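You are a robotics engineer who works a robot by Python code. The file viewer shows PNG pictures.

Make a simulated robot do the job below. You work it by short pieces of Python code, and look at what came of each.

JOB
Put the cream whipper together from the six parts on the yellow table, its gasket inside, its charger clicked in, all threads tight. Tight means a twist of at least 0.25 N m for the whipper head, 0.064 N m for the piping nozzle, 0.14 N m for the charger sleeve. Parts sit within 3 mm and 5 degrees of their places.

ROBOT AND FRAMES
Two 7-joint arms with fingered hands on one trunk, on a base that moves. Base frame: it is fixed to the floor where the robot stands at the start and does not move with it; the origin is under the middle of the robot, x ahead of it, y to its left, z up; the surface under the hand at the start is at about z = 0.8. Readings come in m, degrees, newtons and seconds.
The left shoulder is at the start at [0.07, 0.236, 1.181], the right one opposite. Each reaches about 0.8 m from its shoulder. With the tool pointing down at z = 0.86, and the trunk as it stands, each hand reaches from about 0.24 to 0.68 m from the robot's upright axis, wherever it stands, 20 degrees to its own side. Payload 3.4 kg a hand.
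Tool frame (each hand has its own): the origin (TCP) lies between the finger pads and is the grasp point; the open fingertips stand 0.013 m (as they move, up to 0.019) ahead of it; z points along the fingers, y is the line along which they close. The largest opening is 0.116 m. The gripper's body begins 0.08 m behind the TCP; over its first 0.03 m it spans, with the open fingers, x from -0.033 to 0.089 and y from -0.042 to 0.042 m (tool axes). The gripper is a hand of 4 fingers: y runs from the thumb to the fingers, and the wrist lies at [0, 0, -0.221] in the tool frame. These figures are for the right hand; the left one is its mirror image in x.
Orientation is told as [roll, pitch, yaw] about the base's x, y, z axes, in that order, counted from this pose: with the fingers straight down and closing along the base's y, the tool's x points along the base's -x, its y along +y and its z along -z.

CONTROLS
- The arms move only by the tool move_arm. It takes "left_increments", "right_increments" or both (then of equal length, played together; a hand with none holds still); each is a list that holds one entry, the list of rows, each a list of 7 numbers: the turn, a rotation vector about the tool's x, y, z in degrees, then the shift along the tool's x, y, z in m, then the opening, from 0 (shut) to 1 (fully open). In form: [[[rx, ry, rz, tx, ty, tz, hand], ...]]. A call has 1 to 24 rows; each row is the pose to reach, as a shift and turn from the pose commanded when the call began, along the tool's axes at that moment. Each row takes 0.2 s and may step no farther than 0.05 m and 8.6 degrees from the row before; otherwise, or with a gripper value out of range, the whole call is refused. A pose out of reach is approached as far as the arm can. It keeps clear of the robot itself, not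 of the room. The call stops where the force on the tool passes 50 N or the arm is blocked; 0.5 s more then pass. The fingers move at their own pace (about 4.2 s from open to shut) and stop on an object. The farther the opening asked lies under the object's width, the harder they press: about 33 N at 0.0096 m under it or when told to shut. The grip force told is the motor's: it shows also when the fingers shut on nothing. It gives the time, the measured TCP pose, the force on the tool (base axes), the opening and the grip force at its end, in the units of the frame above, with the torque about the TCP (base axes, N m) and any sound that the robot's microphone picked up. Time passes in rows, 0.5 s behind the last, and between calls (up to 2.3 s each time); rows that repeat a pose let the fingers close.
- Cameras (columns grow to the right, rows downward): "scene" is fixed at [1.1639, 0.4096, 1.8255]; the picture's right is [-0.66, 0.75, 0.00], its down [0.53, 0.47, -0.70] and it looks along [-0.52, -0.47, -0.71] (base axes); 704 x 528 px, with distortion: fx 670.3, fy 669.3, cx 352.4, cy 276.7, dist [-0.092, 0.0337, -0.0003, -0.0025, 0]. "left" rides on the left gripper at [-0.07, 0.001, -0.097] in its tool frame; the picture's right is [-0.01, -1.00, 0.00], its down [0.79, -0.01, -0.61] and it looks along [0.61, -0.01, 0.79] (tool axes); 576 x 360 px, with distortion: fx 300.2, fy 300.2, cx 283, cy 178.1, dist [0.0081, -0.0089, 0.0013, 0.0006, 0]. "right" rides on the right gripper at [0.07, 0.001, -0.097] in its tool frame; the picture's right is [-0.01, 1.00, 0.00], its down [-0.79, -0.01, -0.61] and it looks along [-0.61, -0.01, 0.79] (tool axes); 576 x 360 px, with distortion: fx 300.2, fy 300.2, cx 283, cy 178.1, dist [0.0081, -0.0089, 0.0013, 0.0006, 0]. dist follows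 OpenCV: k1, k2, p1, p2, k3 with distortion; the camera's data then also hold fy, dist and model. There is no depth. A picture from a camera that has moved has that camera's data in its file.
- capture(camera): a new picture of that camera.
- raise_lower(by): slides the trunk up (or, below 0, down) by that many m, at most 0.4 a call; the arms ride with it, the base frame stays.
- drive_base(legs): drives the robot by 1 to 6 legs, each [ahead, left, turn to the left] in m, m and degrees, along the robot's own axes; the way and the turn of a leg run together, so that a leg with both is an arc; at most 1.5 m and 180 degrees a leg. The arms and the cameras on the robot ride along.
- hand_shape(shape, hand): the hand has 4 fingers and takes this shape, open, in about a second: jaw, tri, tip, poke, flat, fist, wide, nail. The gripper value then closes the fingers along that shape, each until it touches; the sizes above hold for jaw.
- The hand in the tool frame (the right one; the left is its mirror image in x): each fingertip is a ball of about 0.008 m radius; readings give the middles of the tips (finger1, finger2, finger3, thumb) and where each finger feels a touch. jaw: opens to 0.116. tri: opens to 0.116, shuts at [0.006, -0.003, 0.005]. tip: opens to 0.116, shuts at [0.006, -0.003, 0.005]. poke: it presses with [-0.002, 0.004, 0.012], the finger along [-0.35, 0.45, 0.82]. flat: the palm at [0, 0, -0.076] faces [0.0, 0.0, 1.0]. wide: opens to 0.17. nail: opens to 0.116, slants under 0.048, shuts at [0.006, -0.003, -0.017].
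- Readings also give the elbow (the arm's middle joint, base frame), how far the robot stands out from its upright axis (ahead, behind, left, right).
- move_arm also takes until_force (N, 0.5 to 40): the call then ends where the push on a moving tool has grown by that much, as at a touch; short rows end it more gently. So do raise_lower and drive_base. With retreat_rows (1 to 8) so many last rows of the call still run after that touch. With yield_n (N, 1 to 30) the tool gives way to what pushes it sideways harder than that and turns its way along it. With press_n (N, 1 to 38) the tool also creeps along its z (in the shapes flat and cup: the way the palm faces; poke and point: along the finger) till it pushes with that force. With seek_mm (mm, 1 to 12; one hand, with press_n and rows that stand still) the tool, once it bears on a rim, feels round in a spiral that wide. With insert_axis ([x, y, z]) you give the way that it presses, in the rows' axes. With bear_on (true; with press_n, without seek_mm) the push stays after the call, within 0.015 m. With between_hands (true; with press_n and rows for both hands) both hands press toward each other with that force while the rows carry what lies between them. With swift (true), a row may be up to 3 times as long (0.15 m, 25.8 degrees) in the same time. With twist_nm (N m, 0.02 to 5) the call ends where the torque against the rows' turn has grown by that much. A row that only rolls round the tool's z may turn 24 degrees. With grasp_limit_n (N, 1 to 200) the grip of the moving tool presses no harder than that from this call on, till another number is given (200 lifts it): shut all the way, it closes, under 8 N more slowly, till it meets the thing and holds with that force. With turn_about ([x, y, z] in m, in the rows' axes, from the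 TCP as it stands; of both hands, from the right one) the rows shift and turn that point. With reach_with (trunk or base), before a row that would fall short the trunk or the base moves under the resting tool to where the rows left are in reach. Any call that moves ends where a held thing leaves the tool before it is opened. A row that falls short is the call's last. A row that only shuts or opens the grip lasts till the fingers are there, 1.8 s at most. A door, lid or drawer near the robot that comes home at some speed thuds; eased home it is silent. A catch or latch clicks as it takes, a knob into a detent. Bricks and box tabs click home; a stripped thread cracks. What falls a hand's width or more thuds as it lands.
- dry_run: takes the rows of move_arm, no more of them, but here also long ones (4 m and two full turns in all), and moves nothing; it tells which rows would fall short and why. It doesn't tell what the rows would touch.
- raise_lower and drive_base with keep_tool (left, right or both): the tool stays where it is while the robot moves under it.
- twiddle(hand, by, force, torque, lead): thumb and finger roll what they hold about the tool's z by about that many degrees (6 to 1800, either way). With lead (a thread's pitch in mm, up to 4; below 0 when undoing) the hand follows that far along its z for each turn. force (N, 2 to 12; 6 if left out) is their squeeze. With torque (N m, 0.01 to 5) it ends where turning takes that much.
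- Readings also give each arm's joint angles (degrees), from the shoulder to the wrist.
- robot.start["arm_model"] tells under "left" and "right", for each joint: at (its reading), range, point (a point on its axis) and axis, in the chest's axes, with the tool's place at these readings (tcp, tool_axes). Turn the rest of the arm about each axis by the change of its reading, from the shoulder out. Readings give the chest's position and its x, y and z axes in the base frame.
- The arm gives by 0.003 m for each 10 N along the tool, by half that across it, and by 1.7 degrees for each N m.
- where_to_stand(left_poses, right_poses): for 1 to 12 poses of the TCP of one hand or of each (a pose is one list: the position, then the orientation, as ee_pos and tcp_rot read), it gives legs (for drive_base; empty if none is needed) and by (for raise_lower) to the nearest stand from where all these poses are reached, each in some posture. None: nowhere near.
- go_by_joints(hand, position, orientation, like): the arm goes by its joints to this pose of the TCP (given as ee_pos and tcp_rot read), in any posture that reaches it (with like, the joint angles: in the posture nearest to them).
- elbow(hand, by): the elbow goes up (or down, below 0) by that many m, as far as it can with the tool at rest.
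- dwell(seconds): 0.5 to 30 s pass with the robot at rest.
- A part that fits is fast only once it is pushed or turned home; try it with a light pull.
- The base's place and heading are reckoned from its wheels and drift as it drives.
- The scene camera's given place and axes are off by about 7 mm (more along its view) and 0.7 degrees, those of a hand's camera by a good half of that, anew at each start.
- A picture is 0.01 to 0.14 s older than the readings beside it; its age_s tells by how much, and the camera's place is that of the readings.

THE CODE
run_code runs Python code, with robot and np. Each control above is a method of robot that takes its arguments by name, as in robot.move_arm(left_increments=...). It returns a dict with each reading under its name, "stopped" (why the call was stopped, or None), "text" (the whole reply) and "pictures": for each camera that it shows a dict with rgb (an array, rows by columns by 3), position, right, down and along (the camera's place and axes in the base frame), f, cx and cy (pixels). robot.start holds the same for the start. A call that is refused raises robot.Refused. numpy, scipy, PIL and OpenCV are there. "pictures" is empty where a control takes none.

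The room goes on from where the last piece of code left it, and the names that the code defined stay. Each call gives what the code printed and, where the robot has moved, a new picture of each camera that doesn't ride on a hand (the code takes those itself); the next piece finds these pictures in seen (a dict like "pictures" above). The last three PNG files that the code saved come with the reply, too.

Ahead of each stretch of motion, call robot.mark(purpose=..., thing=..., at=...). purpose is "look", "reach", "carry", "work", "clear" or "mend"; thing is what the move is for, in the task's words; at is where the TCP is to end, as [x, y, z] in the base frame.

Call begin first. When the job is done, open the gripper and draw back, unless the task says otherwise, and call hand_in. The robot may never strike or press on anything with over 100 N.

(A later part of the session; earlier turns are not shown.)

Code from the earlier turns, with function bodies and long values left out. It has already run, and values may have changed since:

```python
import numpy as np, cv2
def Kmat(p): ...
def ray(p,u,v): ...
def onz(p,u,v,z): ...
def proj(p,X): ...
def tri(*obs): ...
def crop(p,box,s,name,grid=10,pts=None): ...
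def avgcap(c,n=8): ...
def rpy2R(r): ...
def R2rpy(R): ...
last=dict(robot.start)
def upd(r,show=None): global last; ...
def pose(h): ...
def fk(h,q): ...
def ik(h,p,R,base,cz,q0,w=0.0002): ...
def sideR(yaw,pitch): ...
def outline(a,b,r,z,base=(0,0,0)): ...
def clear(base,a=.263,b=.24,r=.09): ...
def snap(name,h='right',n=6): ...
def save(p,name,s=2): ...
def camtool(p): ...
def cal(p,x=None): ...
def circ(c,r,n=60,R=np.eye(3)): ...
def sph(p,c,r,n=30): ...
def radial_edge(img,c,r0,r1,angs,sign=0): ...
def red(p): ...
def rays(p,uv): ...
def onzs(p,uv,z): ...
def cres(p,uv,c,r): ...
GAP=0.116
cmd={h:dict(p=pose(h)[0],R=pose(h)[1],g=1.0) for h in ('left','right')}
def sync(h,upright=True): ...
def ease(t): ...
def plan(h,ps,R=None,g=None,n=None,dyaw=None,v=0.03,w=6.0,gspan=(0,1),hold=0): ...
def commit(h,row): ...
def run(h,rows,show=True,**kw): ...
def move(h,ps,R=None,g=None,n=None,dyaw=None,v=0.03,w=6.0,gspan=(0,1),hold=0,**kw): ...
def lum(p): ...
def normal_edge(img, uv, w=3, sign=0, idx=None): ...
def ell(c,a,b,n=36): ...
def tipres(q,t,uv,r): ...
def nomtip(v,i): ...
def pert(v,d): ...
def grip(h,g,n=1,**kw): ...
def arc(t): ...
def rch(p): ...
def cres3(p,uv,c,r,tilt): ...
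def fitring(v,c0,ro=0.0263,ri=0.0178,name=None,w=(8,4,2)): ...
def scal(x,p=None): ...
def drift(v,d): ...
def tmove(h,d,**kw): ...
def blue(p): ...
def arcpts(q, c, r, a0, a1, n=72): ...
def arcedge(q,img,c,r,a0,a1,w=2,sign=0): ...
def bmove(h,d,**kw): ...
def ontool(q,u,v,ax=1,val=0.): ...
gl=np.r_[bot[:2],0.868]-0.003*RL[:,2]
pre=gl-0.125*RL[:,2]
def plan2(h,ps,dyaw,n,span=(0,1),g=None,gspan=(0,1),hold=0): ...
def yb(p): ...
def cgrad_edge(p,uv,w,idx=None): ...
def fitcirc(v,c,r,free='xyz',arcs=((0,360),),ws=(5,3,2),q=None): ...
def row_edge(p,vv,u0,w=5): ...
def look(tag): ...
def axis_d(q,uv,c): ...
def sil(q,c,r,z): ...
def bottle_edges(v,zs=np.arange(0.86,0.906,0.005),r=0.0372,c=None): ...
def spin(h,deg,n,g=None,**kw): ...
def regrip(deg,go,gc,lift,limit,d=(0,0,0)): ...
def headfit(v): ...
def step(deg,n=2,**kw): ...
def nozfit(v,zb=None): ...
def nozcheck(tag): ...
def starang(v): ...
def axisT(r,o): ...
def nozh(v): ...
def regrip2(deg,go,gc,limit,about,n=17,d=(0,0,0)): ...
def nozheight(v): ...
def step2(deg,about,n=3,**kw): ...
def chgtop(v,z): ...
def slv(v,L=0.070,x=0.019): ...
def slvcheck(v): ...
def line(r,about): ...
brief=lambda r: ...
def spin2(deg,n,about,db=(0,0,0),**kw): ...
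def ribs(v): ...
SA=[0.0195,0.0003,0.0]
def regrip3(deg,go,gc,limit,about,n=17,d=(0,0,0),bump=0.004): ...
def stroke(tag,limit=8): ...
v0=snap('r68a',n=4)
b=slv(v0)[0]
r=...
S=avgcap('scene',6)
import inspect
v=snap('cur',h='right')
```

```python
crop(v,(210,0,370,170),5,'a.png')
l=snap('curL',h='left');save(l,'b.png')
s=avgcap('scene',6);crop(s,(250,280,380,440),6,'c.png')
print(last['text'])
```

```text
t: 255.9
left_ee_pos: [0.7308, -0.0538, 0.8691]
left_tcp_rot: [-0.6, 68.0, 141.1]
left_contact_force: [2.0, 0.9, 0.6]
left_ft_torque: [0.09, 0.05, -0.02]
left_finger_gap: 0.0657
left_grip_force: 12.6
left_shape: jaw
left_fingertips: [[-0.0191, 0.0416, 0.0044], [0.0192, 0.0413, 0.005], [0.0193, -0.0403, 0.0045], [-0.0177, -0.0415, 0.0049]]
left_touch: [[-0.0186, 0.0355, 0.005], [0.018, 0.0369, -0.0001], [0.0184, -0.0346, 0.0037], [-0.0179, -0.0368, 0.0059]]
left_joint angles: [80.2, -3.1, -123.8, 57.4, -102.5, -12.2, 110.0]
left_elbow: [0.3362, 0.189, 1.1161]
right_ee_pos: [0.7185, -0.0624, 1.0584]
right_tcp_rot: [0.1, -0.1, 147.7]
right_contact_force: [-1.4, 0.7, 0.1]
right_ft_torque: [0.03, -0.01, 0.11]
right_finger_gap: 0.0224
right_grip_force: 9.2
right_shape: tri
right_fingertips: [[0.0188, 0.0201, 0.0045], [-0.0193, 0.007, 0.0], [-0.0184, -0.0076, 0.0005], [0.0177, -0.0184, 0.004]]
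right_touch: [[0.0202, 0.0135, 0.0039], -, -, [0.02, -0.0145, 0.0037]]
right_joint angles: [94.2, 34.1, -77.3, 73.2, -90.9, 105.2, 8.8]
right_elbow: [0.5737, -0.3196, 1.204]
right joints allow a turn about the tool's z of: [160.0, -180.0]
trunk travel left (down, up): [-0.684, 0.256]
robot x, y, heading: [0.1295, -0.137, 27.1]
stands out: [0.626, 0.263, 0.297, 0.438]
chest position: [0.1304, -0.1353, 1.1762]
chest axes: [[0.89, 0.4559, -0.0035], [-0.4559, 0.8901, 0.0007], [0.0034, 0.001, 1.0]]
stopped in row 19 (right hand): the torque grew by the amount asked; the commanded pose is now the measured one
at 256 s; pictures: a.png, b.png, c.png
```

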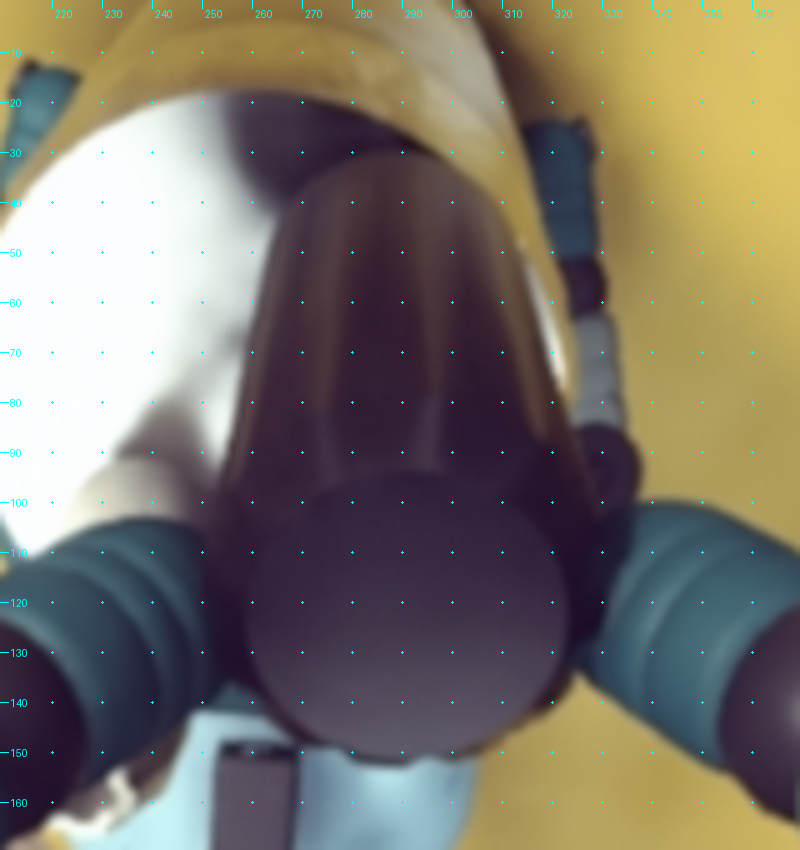

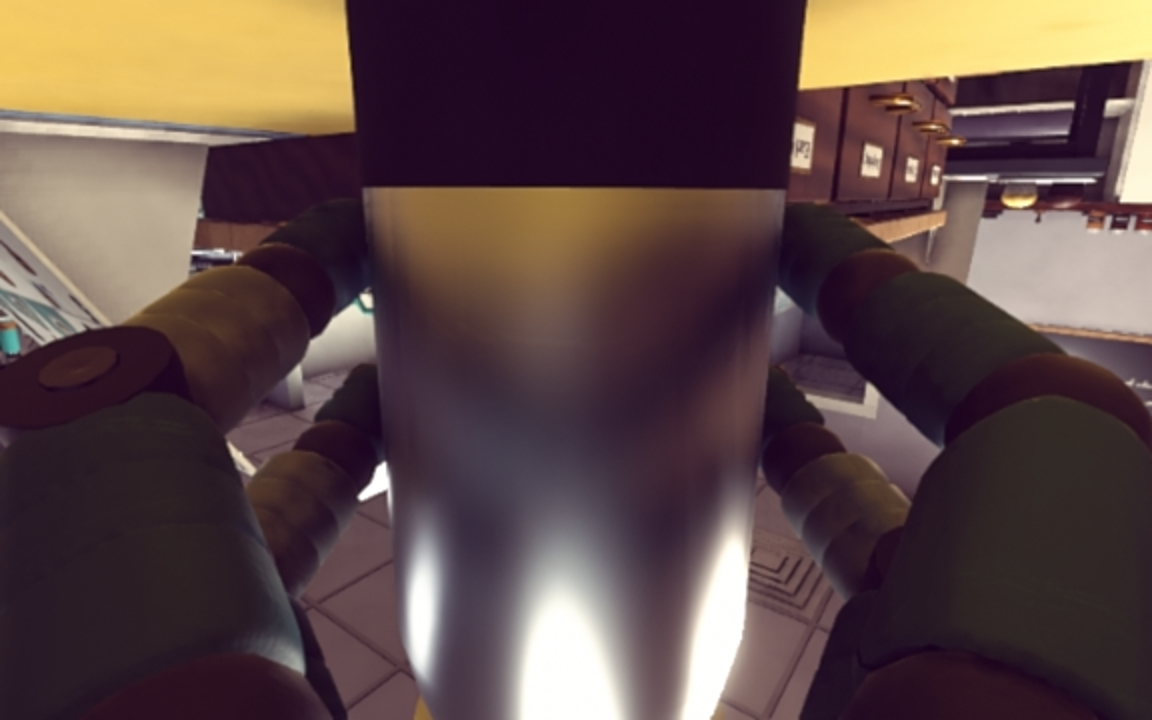

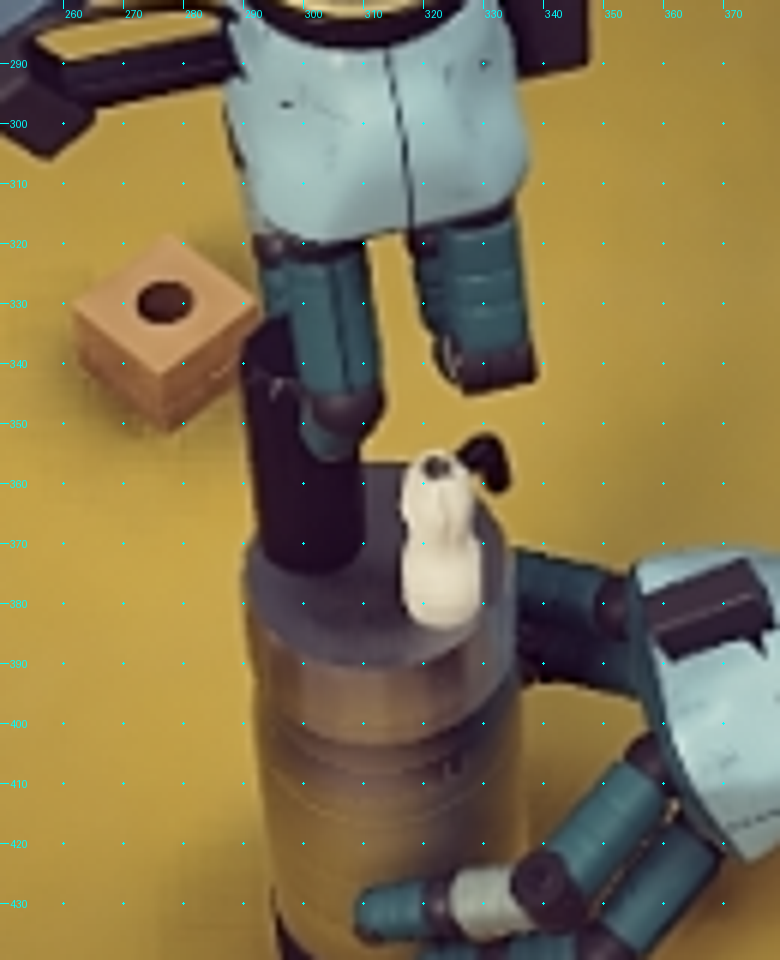

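```python
c=cmd['right'];tgt=c['p']+c['R']@np.array([0.0025,0,0.0007])
robot.mark(purpose='work',thing='charger sleeve',at=[float(x) for x in tgt])
go=0.036/GAP
r=run('right',[[0,0,0,0,0,0,go],[0,0,0,0.0013,0,0.0004,go],[0,0,0,0.0025,0,0.0007,go]],show=False)
line(r,SA);print(r['right_ft_torque'],r['right_fingertips'],r['left_ee_pos'],r['left_ft_torque'])
v=snap('cur2');crop(v,(210,0,370,170),5,'a.png');print(slv(v),ribs(v))
```

```text
257.8 yaw 147.6 pos [0.7207, -0.0637, 1.0571] axis [ 0.737  -0.0744] Tax -0.007 F [-0.3, -0.6, 0.5] grip 0.0 j7 8.5 None []
[-0.01, 0.0, -0.02] [[0.02, 0.0263, 0.0048], [-0.0191, 0.0259, 0.0053], [-0.0188, -0.0257, 0.0049], [0.0181, -0.0258, 0.0044]] [0.7307, -0.0538, 0.869] [0.08, 0.05, 0.01]
(array([0.0204, 0.0005, 0.07  ]), array([ 0.0179,  0.0009, -0.0055]), array([[274.2082,  40.607 ],
       [272.5484,  42.2761],
       [269.3523,  42.3885],
       [267.6807,  44.254 ],
       [267.5067,  47.1569],
       [266.5311,  49.3053],
       [265.488 ,  51.3788],
       [264.6319,  53.5284],
       [312.548 ,  52.901 ],
       [311.5938,  50.7935],
       [310.4588,  48.7832],
       [309.316 ,  46.7733],
       [307.7593,  45.0575],
       [306.0637,  43.5021],
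       [304.3724,  41.9656],
       [302.4889,  40.6733],
       [300.4999,  39.5655],
       [298.8632,  37.6435],
       [296.7766,  36.4192],
       [294.59  ,  35.1908],
       [292.2138,  34.3617],
       [289.6467,  36.1554],
       [287.3388,  36.3836],
       [285.033 ,  36.5293],
       [282.8126,  37.1832],
       [280.5451,  37.6591],
       [278.3964,  38.5323],
       [276.336 ,  39.6001],
       [272.6554, 157.5988],
       [275.1854, 158.3342],
       [277.8917, 158.488 ],
       [280.1682, 159.5526],
       [282.4981, 160.6457],
       [284.9949, 161.2768],
       [287.568 , 161.5274],
       [290.1528, 161.5915],
       [292.7197, 161.1699],
       [295.1422, 159.8723],
       [297.6104, 159.5952],
       [300.4158, 160.493 ],
       [302.886 , 159.7371],
       [305.4841, 159.2638],
       [307.8316, 158.1436],
       [309.9171, 156.6003],
       [311.5476, 154.5197],
       [313.7355, 153.2702]])) 295.5
at 258 s; pictures: scene, a.png
```

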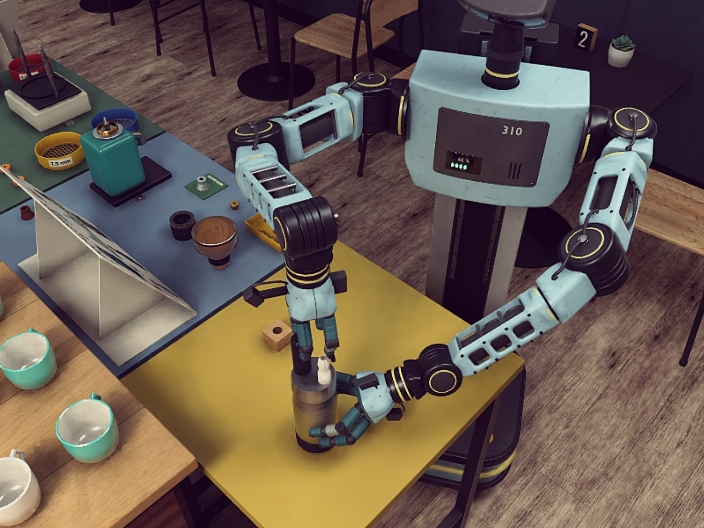

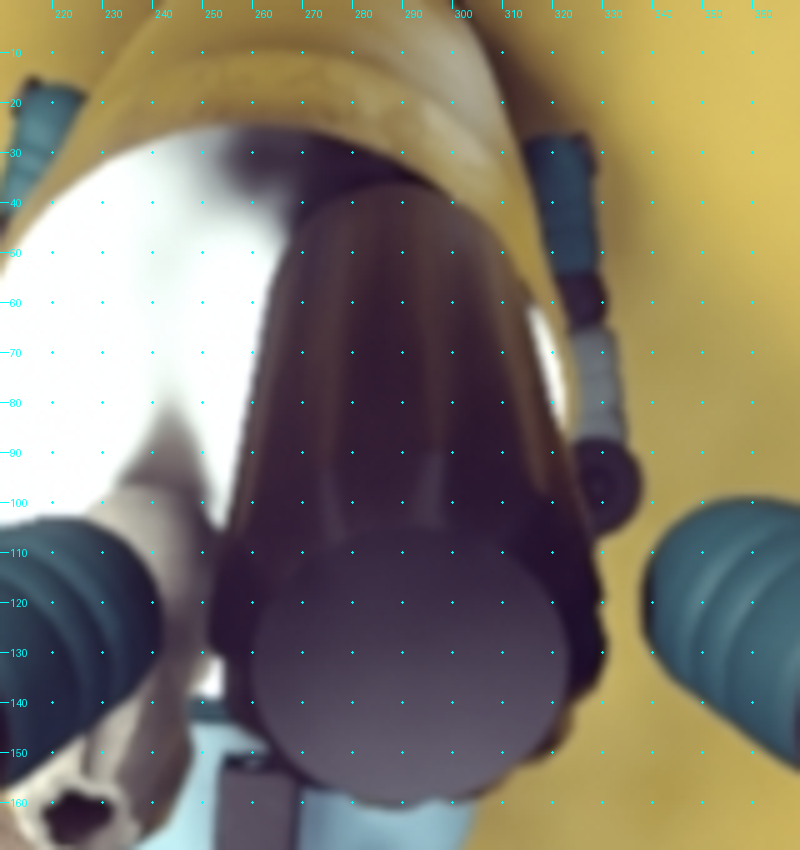

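```python
r=grip('right',0.012/GAP,grasp_limit_n=21,show=False);line(r,SA);print(r['right_ft_torque'],r['right_finger_gap'],r['left_ft_torque'])
v=snap('t0');print(ribs(v))
r=step2(6,SA)
v=snap('t1');print(ribs(v));crop(v,(210,0,370,170),5,'a.png');print(r['right_touch'])
```

```text
258.9 yaw 147.5 pos [0.7196, -0.0646, 1.0573] axis [ 0.7359 -0.0753] Tax -0.079 F [-0.6, -0.9, 0.3] grip 20.9 j7 8.6 None ['right_touch: [[0.0192, 0.0135, 0.0042], -, -, [0.0181, -0.0143, 0.0043]]']
[-0.02, 0.03, -0.1] 0.0217 [0.06, 0.06, 0.05]
293.8
260.1 yaw 141.8 z 1.057 Tax 0.114 T [-0.04, 0.04, 0.12] F [-1.2, 1.4, 0.3] TL -0.04 grip 21.5 0.021 j7 14.2 None []
291.5
[[0.0192, 0.0132, 0.0045], None, None, [0.0179, -0.0146, 0.0045]]
at 260 s; pictures: scene, a.png
```

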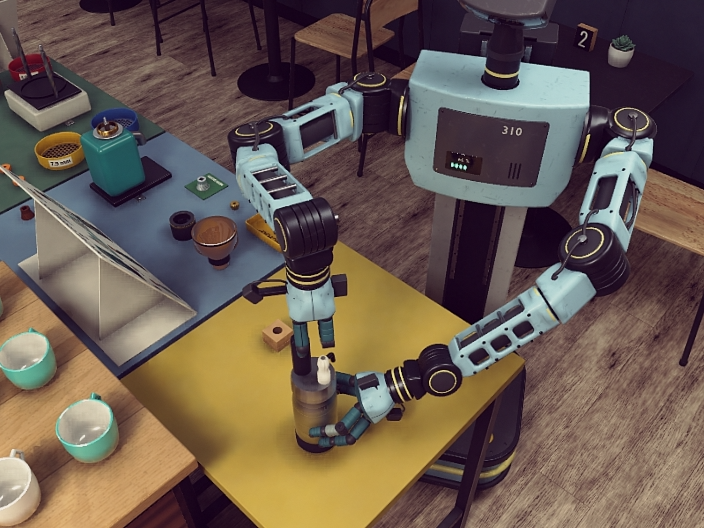

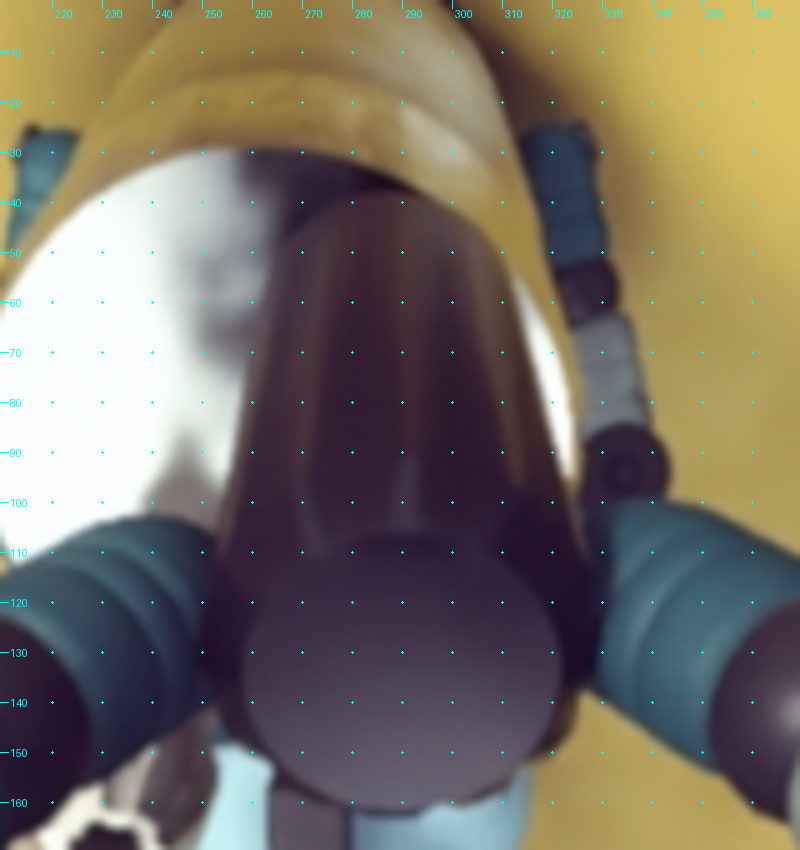

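```python
r=step2(6,SA)
v=snap('t2');print(ribs(v));crop(v,(210,0,370,170),5,'a.png');print(r['right_touch'],r['right_fingertips'])
```

```text
261.4 yaw 135.8 z 1.0565 Tax 0.17 T [-0.04, 0.04, 0.14] F [-2.3, 0.1, 0.0] TL -0.1 grip 21.2 0.0206 j7 19.6 None []
291.4
[[0.0191, 0.014, 0.0039], None, None, [0.0177, -0.0136, 0.0034]] [[0.0194, 0.0191, 0.0052], [-0.0195, 0.0051, -0.0003], [-0.0186, -0.0046, -0.0004], [0.0178, -0.0192, 0.0043]]
at 261 s; pictures: scene, a.png
```

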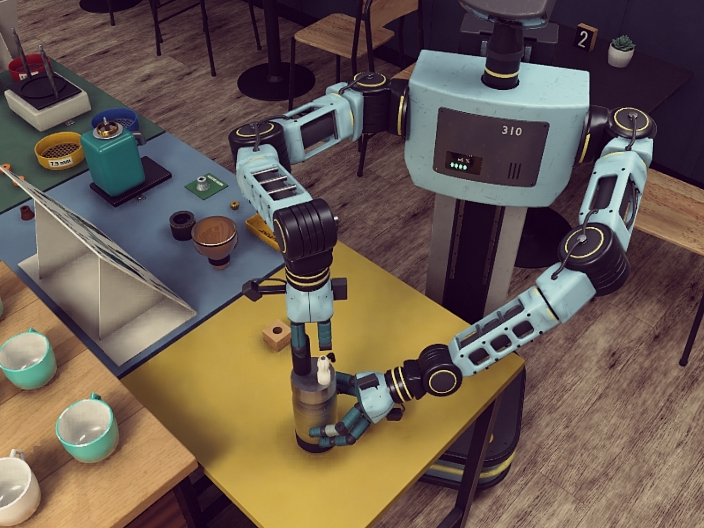

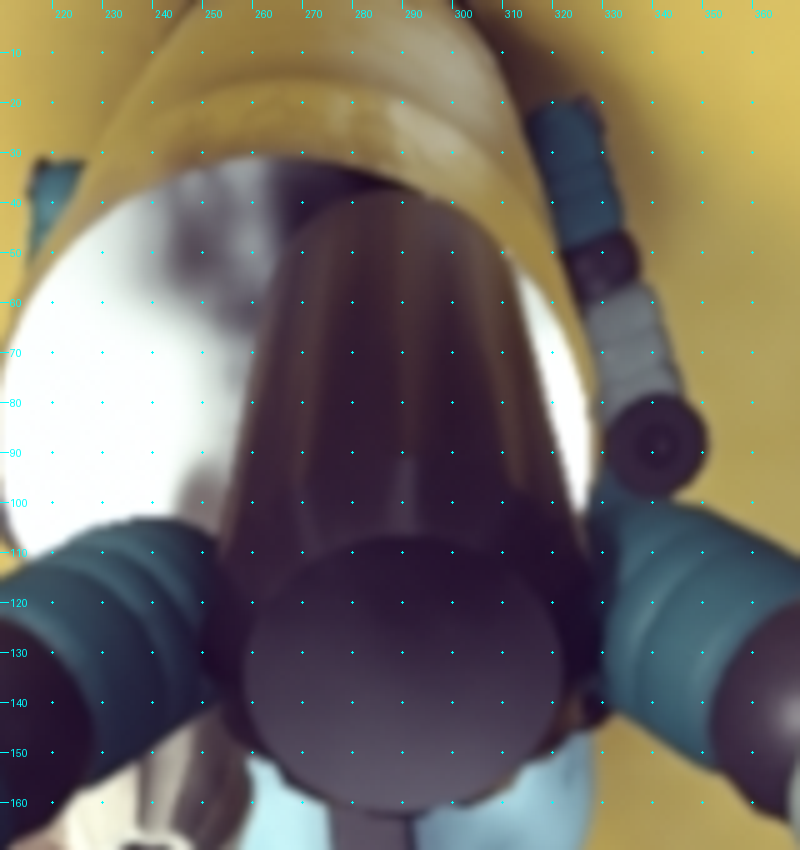

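```python
r=step2(7,SA)
v=snap('t3');print(ribs(v));crop(v,(210,0,370,170),5,'a.png');print(r['right_touch'],r['right_fingertips'])
```

```text
262.6 yaw 128.9 z 1.0571 Tax 0.296 T [-0.03, 0.06, 0.25] F [-2.6, -0.5, 0.1] TL -0.15 grip 20.9 0.0206 j7 26.4 None []
290.6
[[0.0189, 0.0145, 0.0043], None, None, [0.018, -0.0142, 0.0042]] [[0.0194, 0.0191, 0.0052], [-0.0195, 0.0051, -0.0003], [-0.0186, -0.0046, -0.0004], [0.0178, -0.0192, 0.0043]]
at 263 s; pictures: scene, a.png
```

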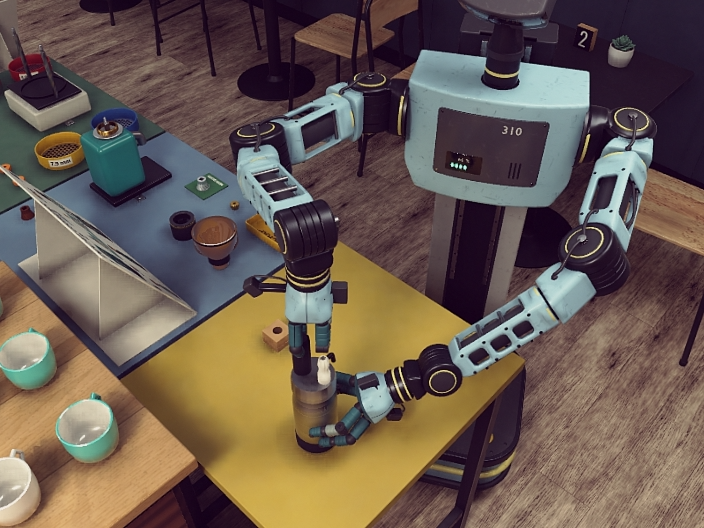

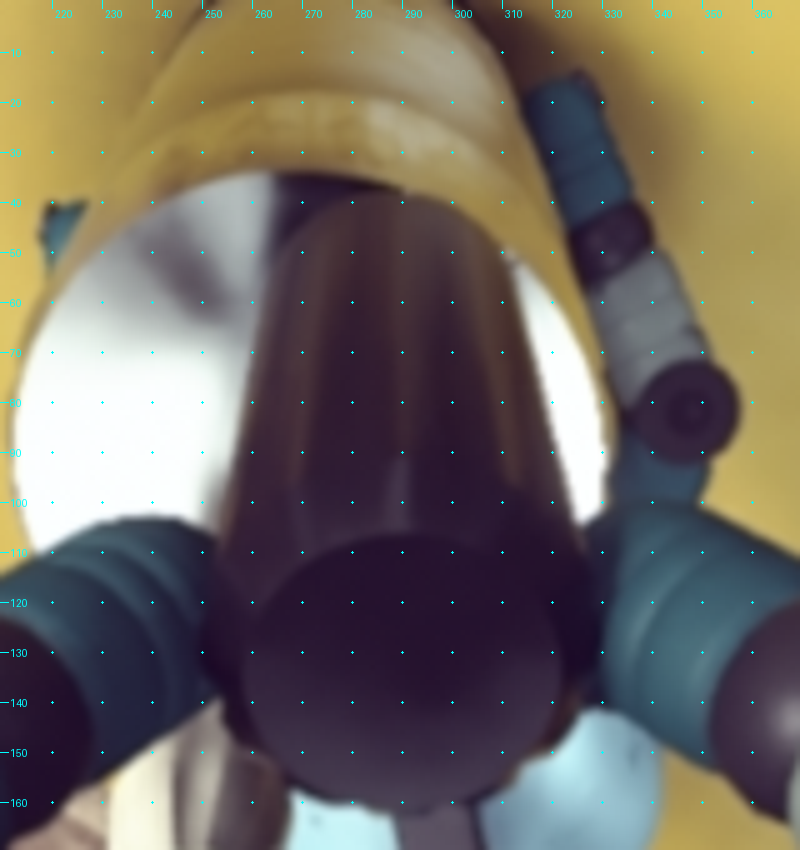

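```python
print([l for l in r['text'].split('\n') if not l.startswith(('left_','right_'))])
print(pre,gl,cmd['left'],pose('left'))
```

```text
['t: 262.6', "right joints allow a turn about the tool's z of: [140.0, -190.0]", 'trunk travel left (down, up): [-0.684, 0.256]', 'robot x, y, heading: [0.1295, -0.137, 27.1]', 'stands out: [0.629, 0.263, 0.297, 0.433]', 'chest position: [0.1309, -0.1354, 1.1762]', 'chest axes: [[0.8901, 0.4558, -0.0038], [-0.4558, 0.8901, 0.001], [0.0038, 0.0009, 1.0]]']
[0.6387 0.0191 0.9118] [ 0.7313 -0.0533  0.869 ] {'p': array([ 0.7321, -0.0522,  0.869 ]), 'R': array([[ 0.2695, -0.6157,  0.7405],
       [-0.2106, -0.788 , -0.5785],
       [ 0.9397,  0.    , -0.342 ]]), 'g': 0.5344827586206896} (array([ 0.7307, -0.0539,  0.869 ]), array([[ 0.2895, -0.6256,  0.7244],
       [-0.2352, -0.7801, -0.5797],
       [ 0.9278, -0.0026, -0.373 ]]))
at 263 s; pictures: none, as the robot has not moved
```

```python
c=cmd['right'];p0=c['p'].copy();end=np.array([0.60,-0.20,1.13])
robot.mark(purpose='clear',thing='charger sleeve',at=[float(x) for x in end])
g1=0.033/GAP;c['g']=g1
rows=[[0,0,0,0,0,0,g1]]+plan('right',[p0+[0,0,0.025],p0+[-0.004,-0.004,0.05],p0+[-0.04,-0.045,0.068],end],g=0.075/GAP,n=12)
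print(np.round(rows,3))
d=robot.dry_run(right_increments=[rows]);print(d['text'][:300])
```

```text
[[ 0.     0.     0.     0.     0.     0.     0.284]
 [ 0.     0.     0.     0.     0.    -0.008  0.315]
 [ 0.     0.     0.     0.     0.    -0.023  0.345]
 [ 0.     0.     0.     0.     0.003 -0.044  0.375]
 [ 0.     0.     0.     0.002  0.015 -0.057  0.405]
 [ 0.     0.     0.     0.007  0.041 -0.065  0.435]
 [ 0.     0.     0.     0.012  0.069 -0.069  0.466]
 [ 0.     0.     0.     0.016  0.095 -0.07   0.496]
 [ 0.     0.     0.     0.02   0.12  -0.072  0.526]
 [ 0.     0.     0.     0.024  0.143 -0.072  0.556]
 [ 0.     0.     0.     0.027  0.162 -0.073  0.586]
 [ 0.     0.     0.     0.03   0.177 -0.073  0.616]
 [ 0.     0.     0.     0.031  0.185 -0.073  0.647]]
every row is in reach
right fingertips at the last pose, as now bent (base frame): [[0.596, -0.227, 1.125], [0.583, -0.188, 1.13], [0.591, -0.182, 1.13], [0.625, -0.202, 1.126]]
at 263 s; pictures: scene
```

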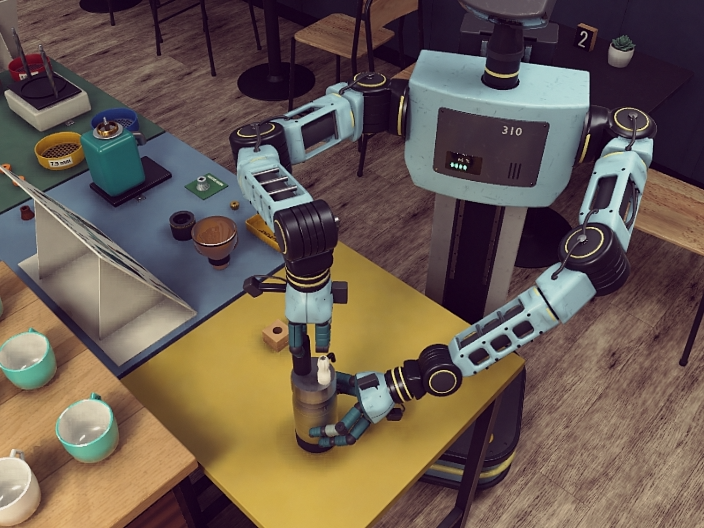

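```python
r=run('right',rows,show=False);line(r,SA);print(r['left_ee_pos'],r['left_tcp_rot'],r['left_contact_force'],r['left_ft_torque'],r['left_fingertips'])
s=avgcap('scene',6);crop(s,(250,310,380,470),6,'c.png')
```

```text
266.3 yaw 128.6 pos [0.6, -0.1993, 1.1307] axis [ 0.6119 -0.2147] Tax -0.013 F [0.6, 0.3, -0.4] grip 0.1 j7 40.9 None []
[0.7303, -0.054, 0.869] [-0.5, 68.1, 141.0] [-0.6, 0.2, 1.1] [0.05, 0.08, -0.02] [[-0.0191, 0.0416, 0.0044], [0.0192, 0.0413, 0.005], [0.0193, -0.0403, 0.0045], [-0.0176, -0.0409, 0.0058]]
at 266 s; pictures: scene, c.png
```

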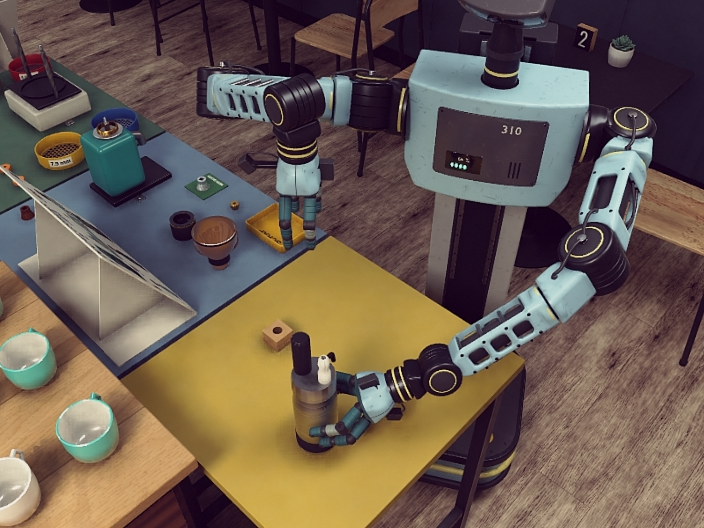

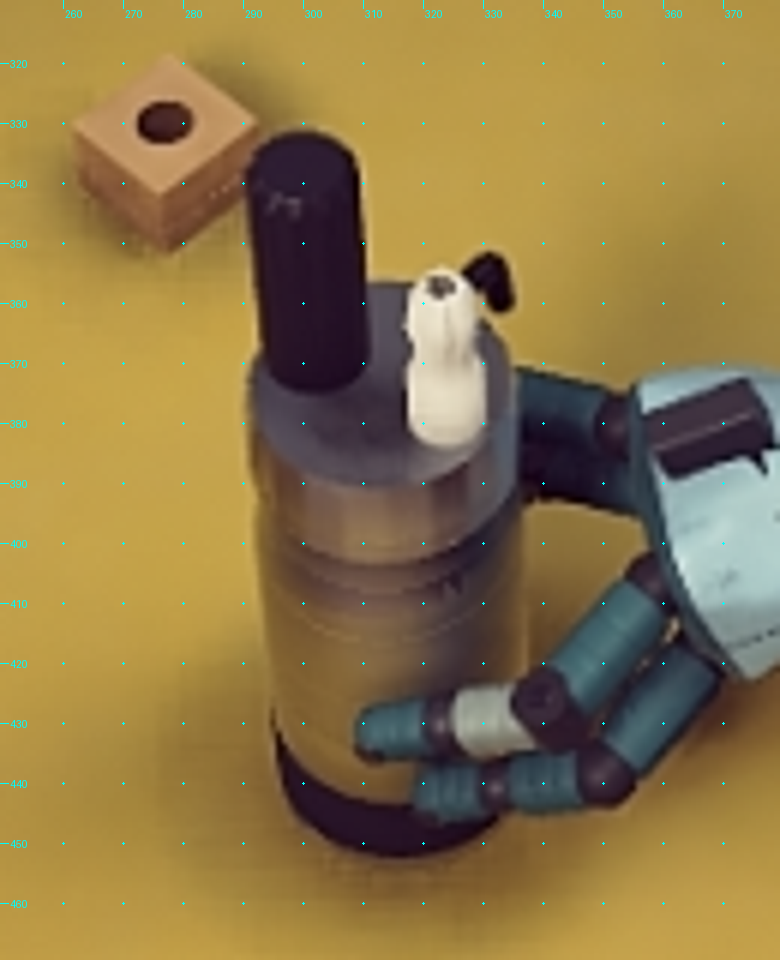

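```python
c=cmd['left'];end=c['p']-0.14*c['R'][:,2]
robot.mark(purpose='clear',thing='cream whipper bottle',at=[float(x) for x in end])
g1=0.095/GAP;c['g']=g1
rows=[[0,0,0,0,0,0,g1]]+plan('left',[end],g=1.0,n=9,gspan=(0,0.5))
r=run('left',rows,show=False);print(r['text'])
s=avgcap('scene',8);crop(s,(250,310,380,470),6,'c.png')
l=snap('finL',h='left');save(l,'b.png')
v=snap('finR');save(v,'a.png')
```

```text
t: 270.3
left_ee_pos: [0.6281, 0.0284, 0.9205]
left_tcp_rot: [-0.4, 68.3, 141.2]
left_contact_force: [0.6, 0.6, 1.1]
left_ft_torque: [-0.01, 0.05, 0.0]
left_finger_gap: 0.1161
left_grip_force: 0.1
left_shape: jaw
left_fingertips: [[-0.019, 0.0662, 0.0051], [0.0189, 0.0658, 0.006], [0.0192, -0.0659, 0.0057], [-0.0185, -0.067, 0.0048]]
left_joint angles: [61.1, 34.2, -86.0, 97.9, -113.5, 12.8, 87.5]
left_elbow: [0.2144, 0.3151, 1.0628]
right_ee_pos: [0.5999, -0.1991, 1.1308]
right_tcp_rot: [-0.2, -0.3, 128.6]
right_contact_force: [0.0, 0.4, -0.4]
right_ft_torque: [0.0, -0.02, 0.02]
right_finger_gap: 0.0743
right_grip_force: 0.0
right_shape: tri
right_fingertips: [[0.0188, 0.0454, 0.005], [-0.0184, 0.0449, 0.0039], [-0.0191, -0.0449, 0.0048], [0.0183, -0.0462, 0.0047]]
right_joint angles: [112.7, 66.0, -82.7, 113.7, -69.3, 111.0, 40.7]
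right_elbow: [0.5188, -0.4727, 1.2352]
left joints allow a turn about the tool's z of: [320.0, -130.0]
trunk travel left (down, up): [-0.684, 0.256]
robot x, y, heading: [0.1295, -0.137, 27.1]
stands out: [0.598, 0.263, 0.429, 0.542]
chest position: [0.13, -0.1373, 1.1758]
chest axes: [[0.8901, 0.4558, -0.0026], [-0.4558, 0.8901, 0.0007], [0.0027, 0.0005, 1.0]]
at 270 s; pictures: scene, c.png, b.png, a.png
```

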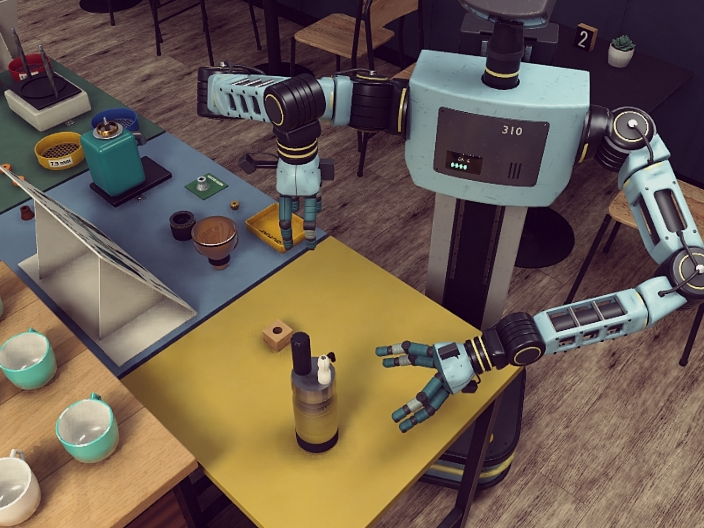

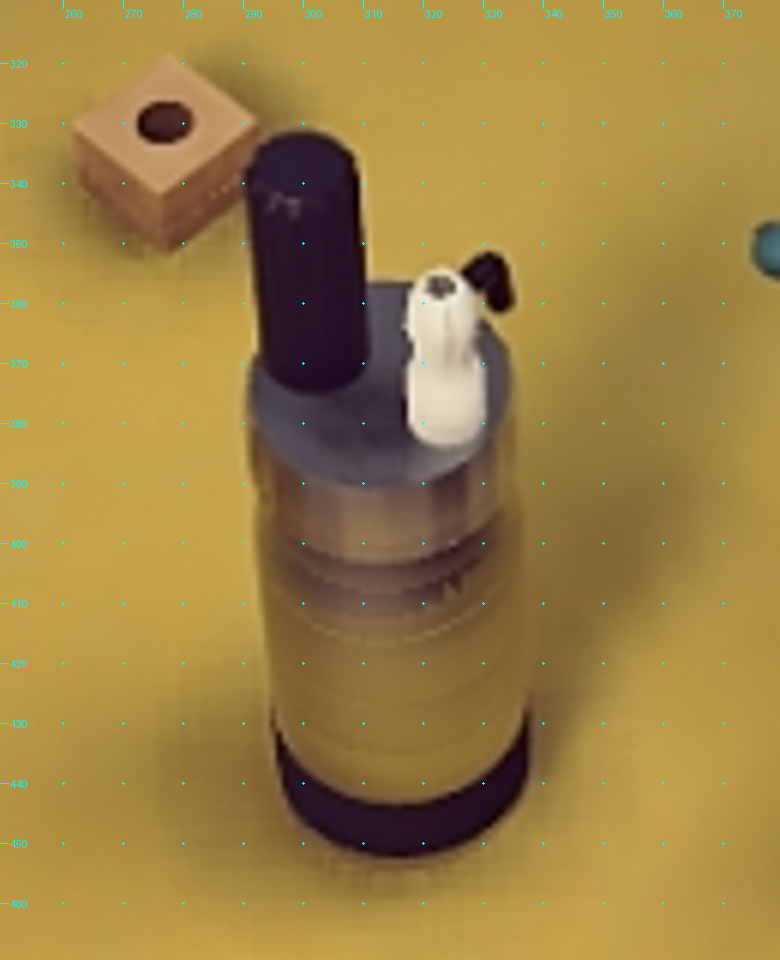

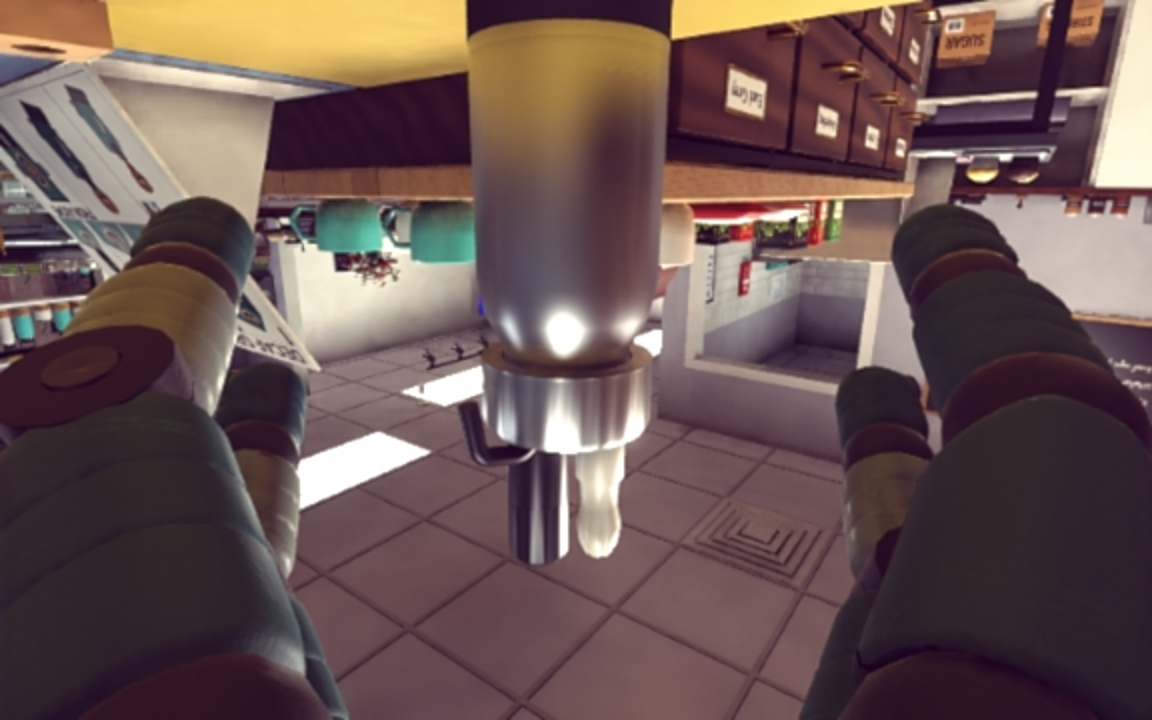

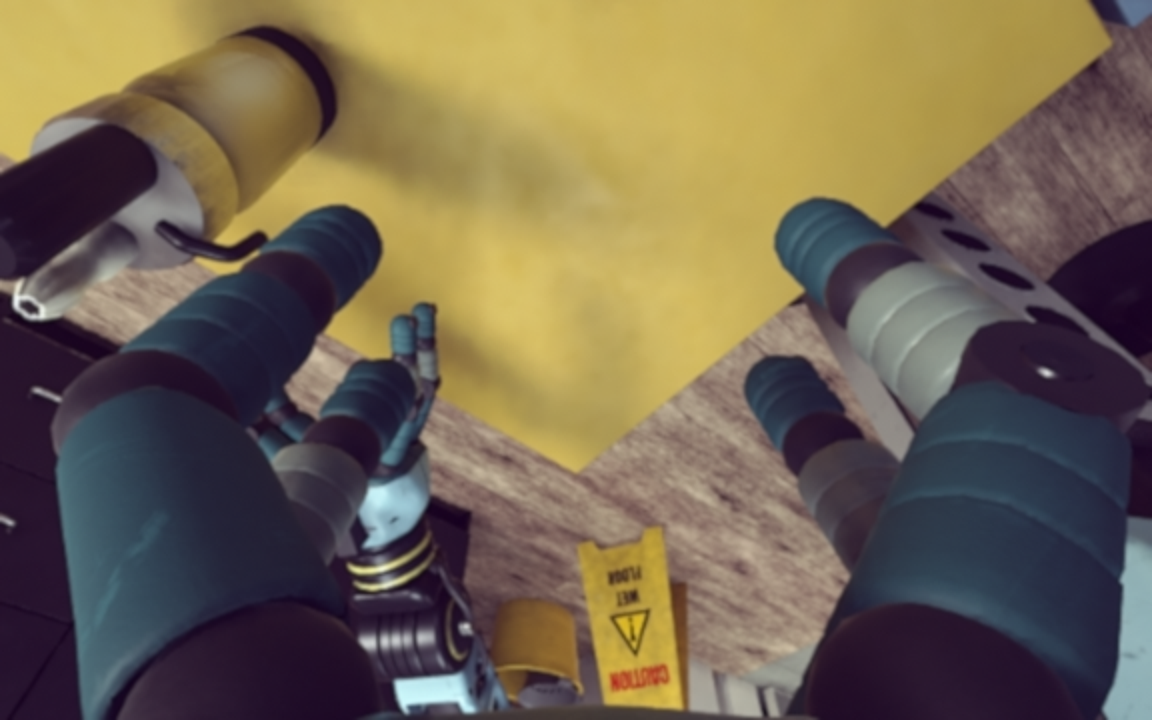

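```python
from PIL import Image
s0=robot.start['pictures']['scene']['rgb']
im=np.hstack([s0,s['rgb'].astype(np.uint8)]);Image.fromarray(im).resize((im.shape[1]*5//4,im.shape[0]*5//4),Image.LANCZOS).save('a.png')
crop(v,(0,0,190,170),5,'b.png')
```

```text
at 270 s; pictures: a.png, b.png
```

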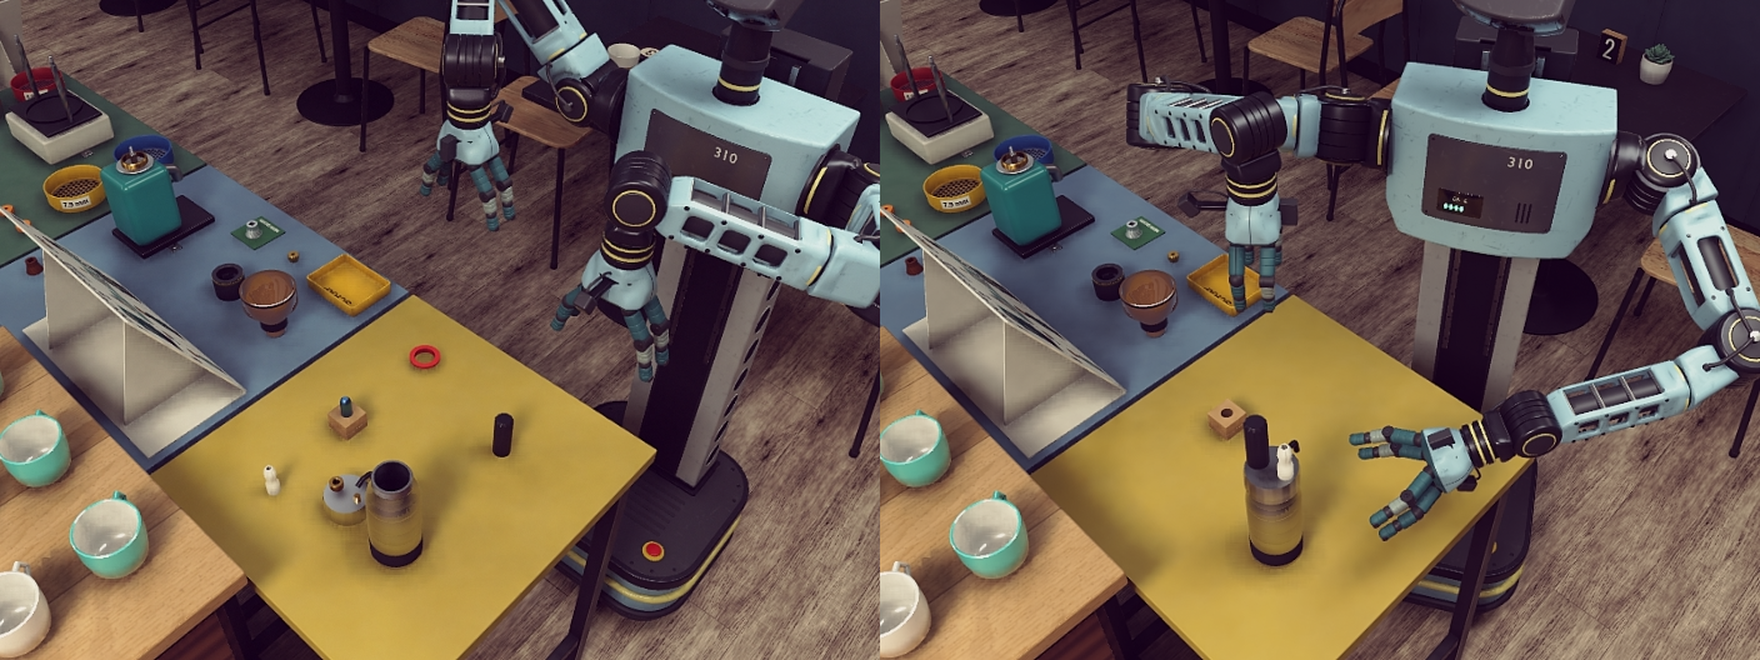

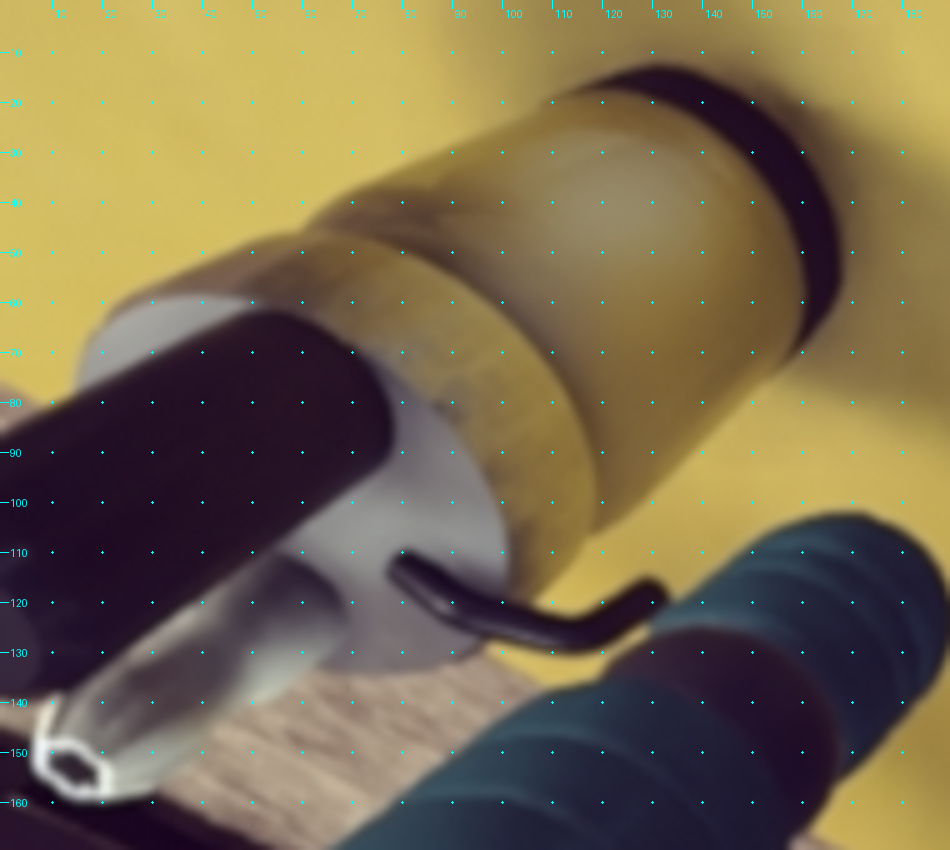

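Request:
hand_in()

```text
Handed in.
```

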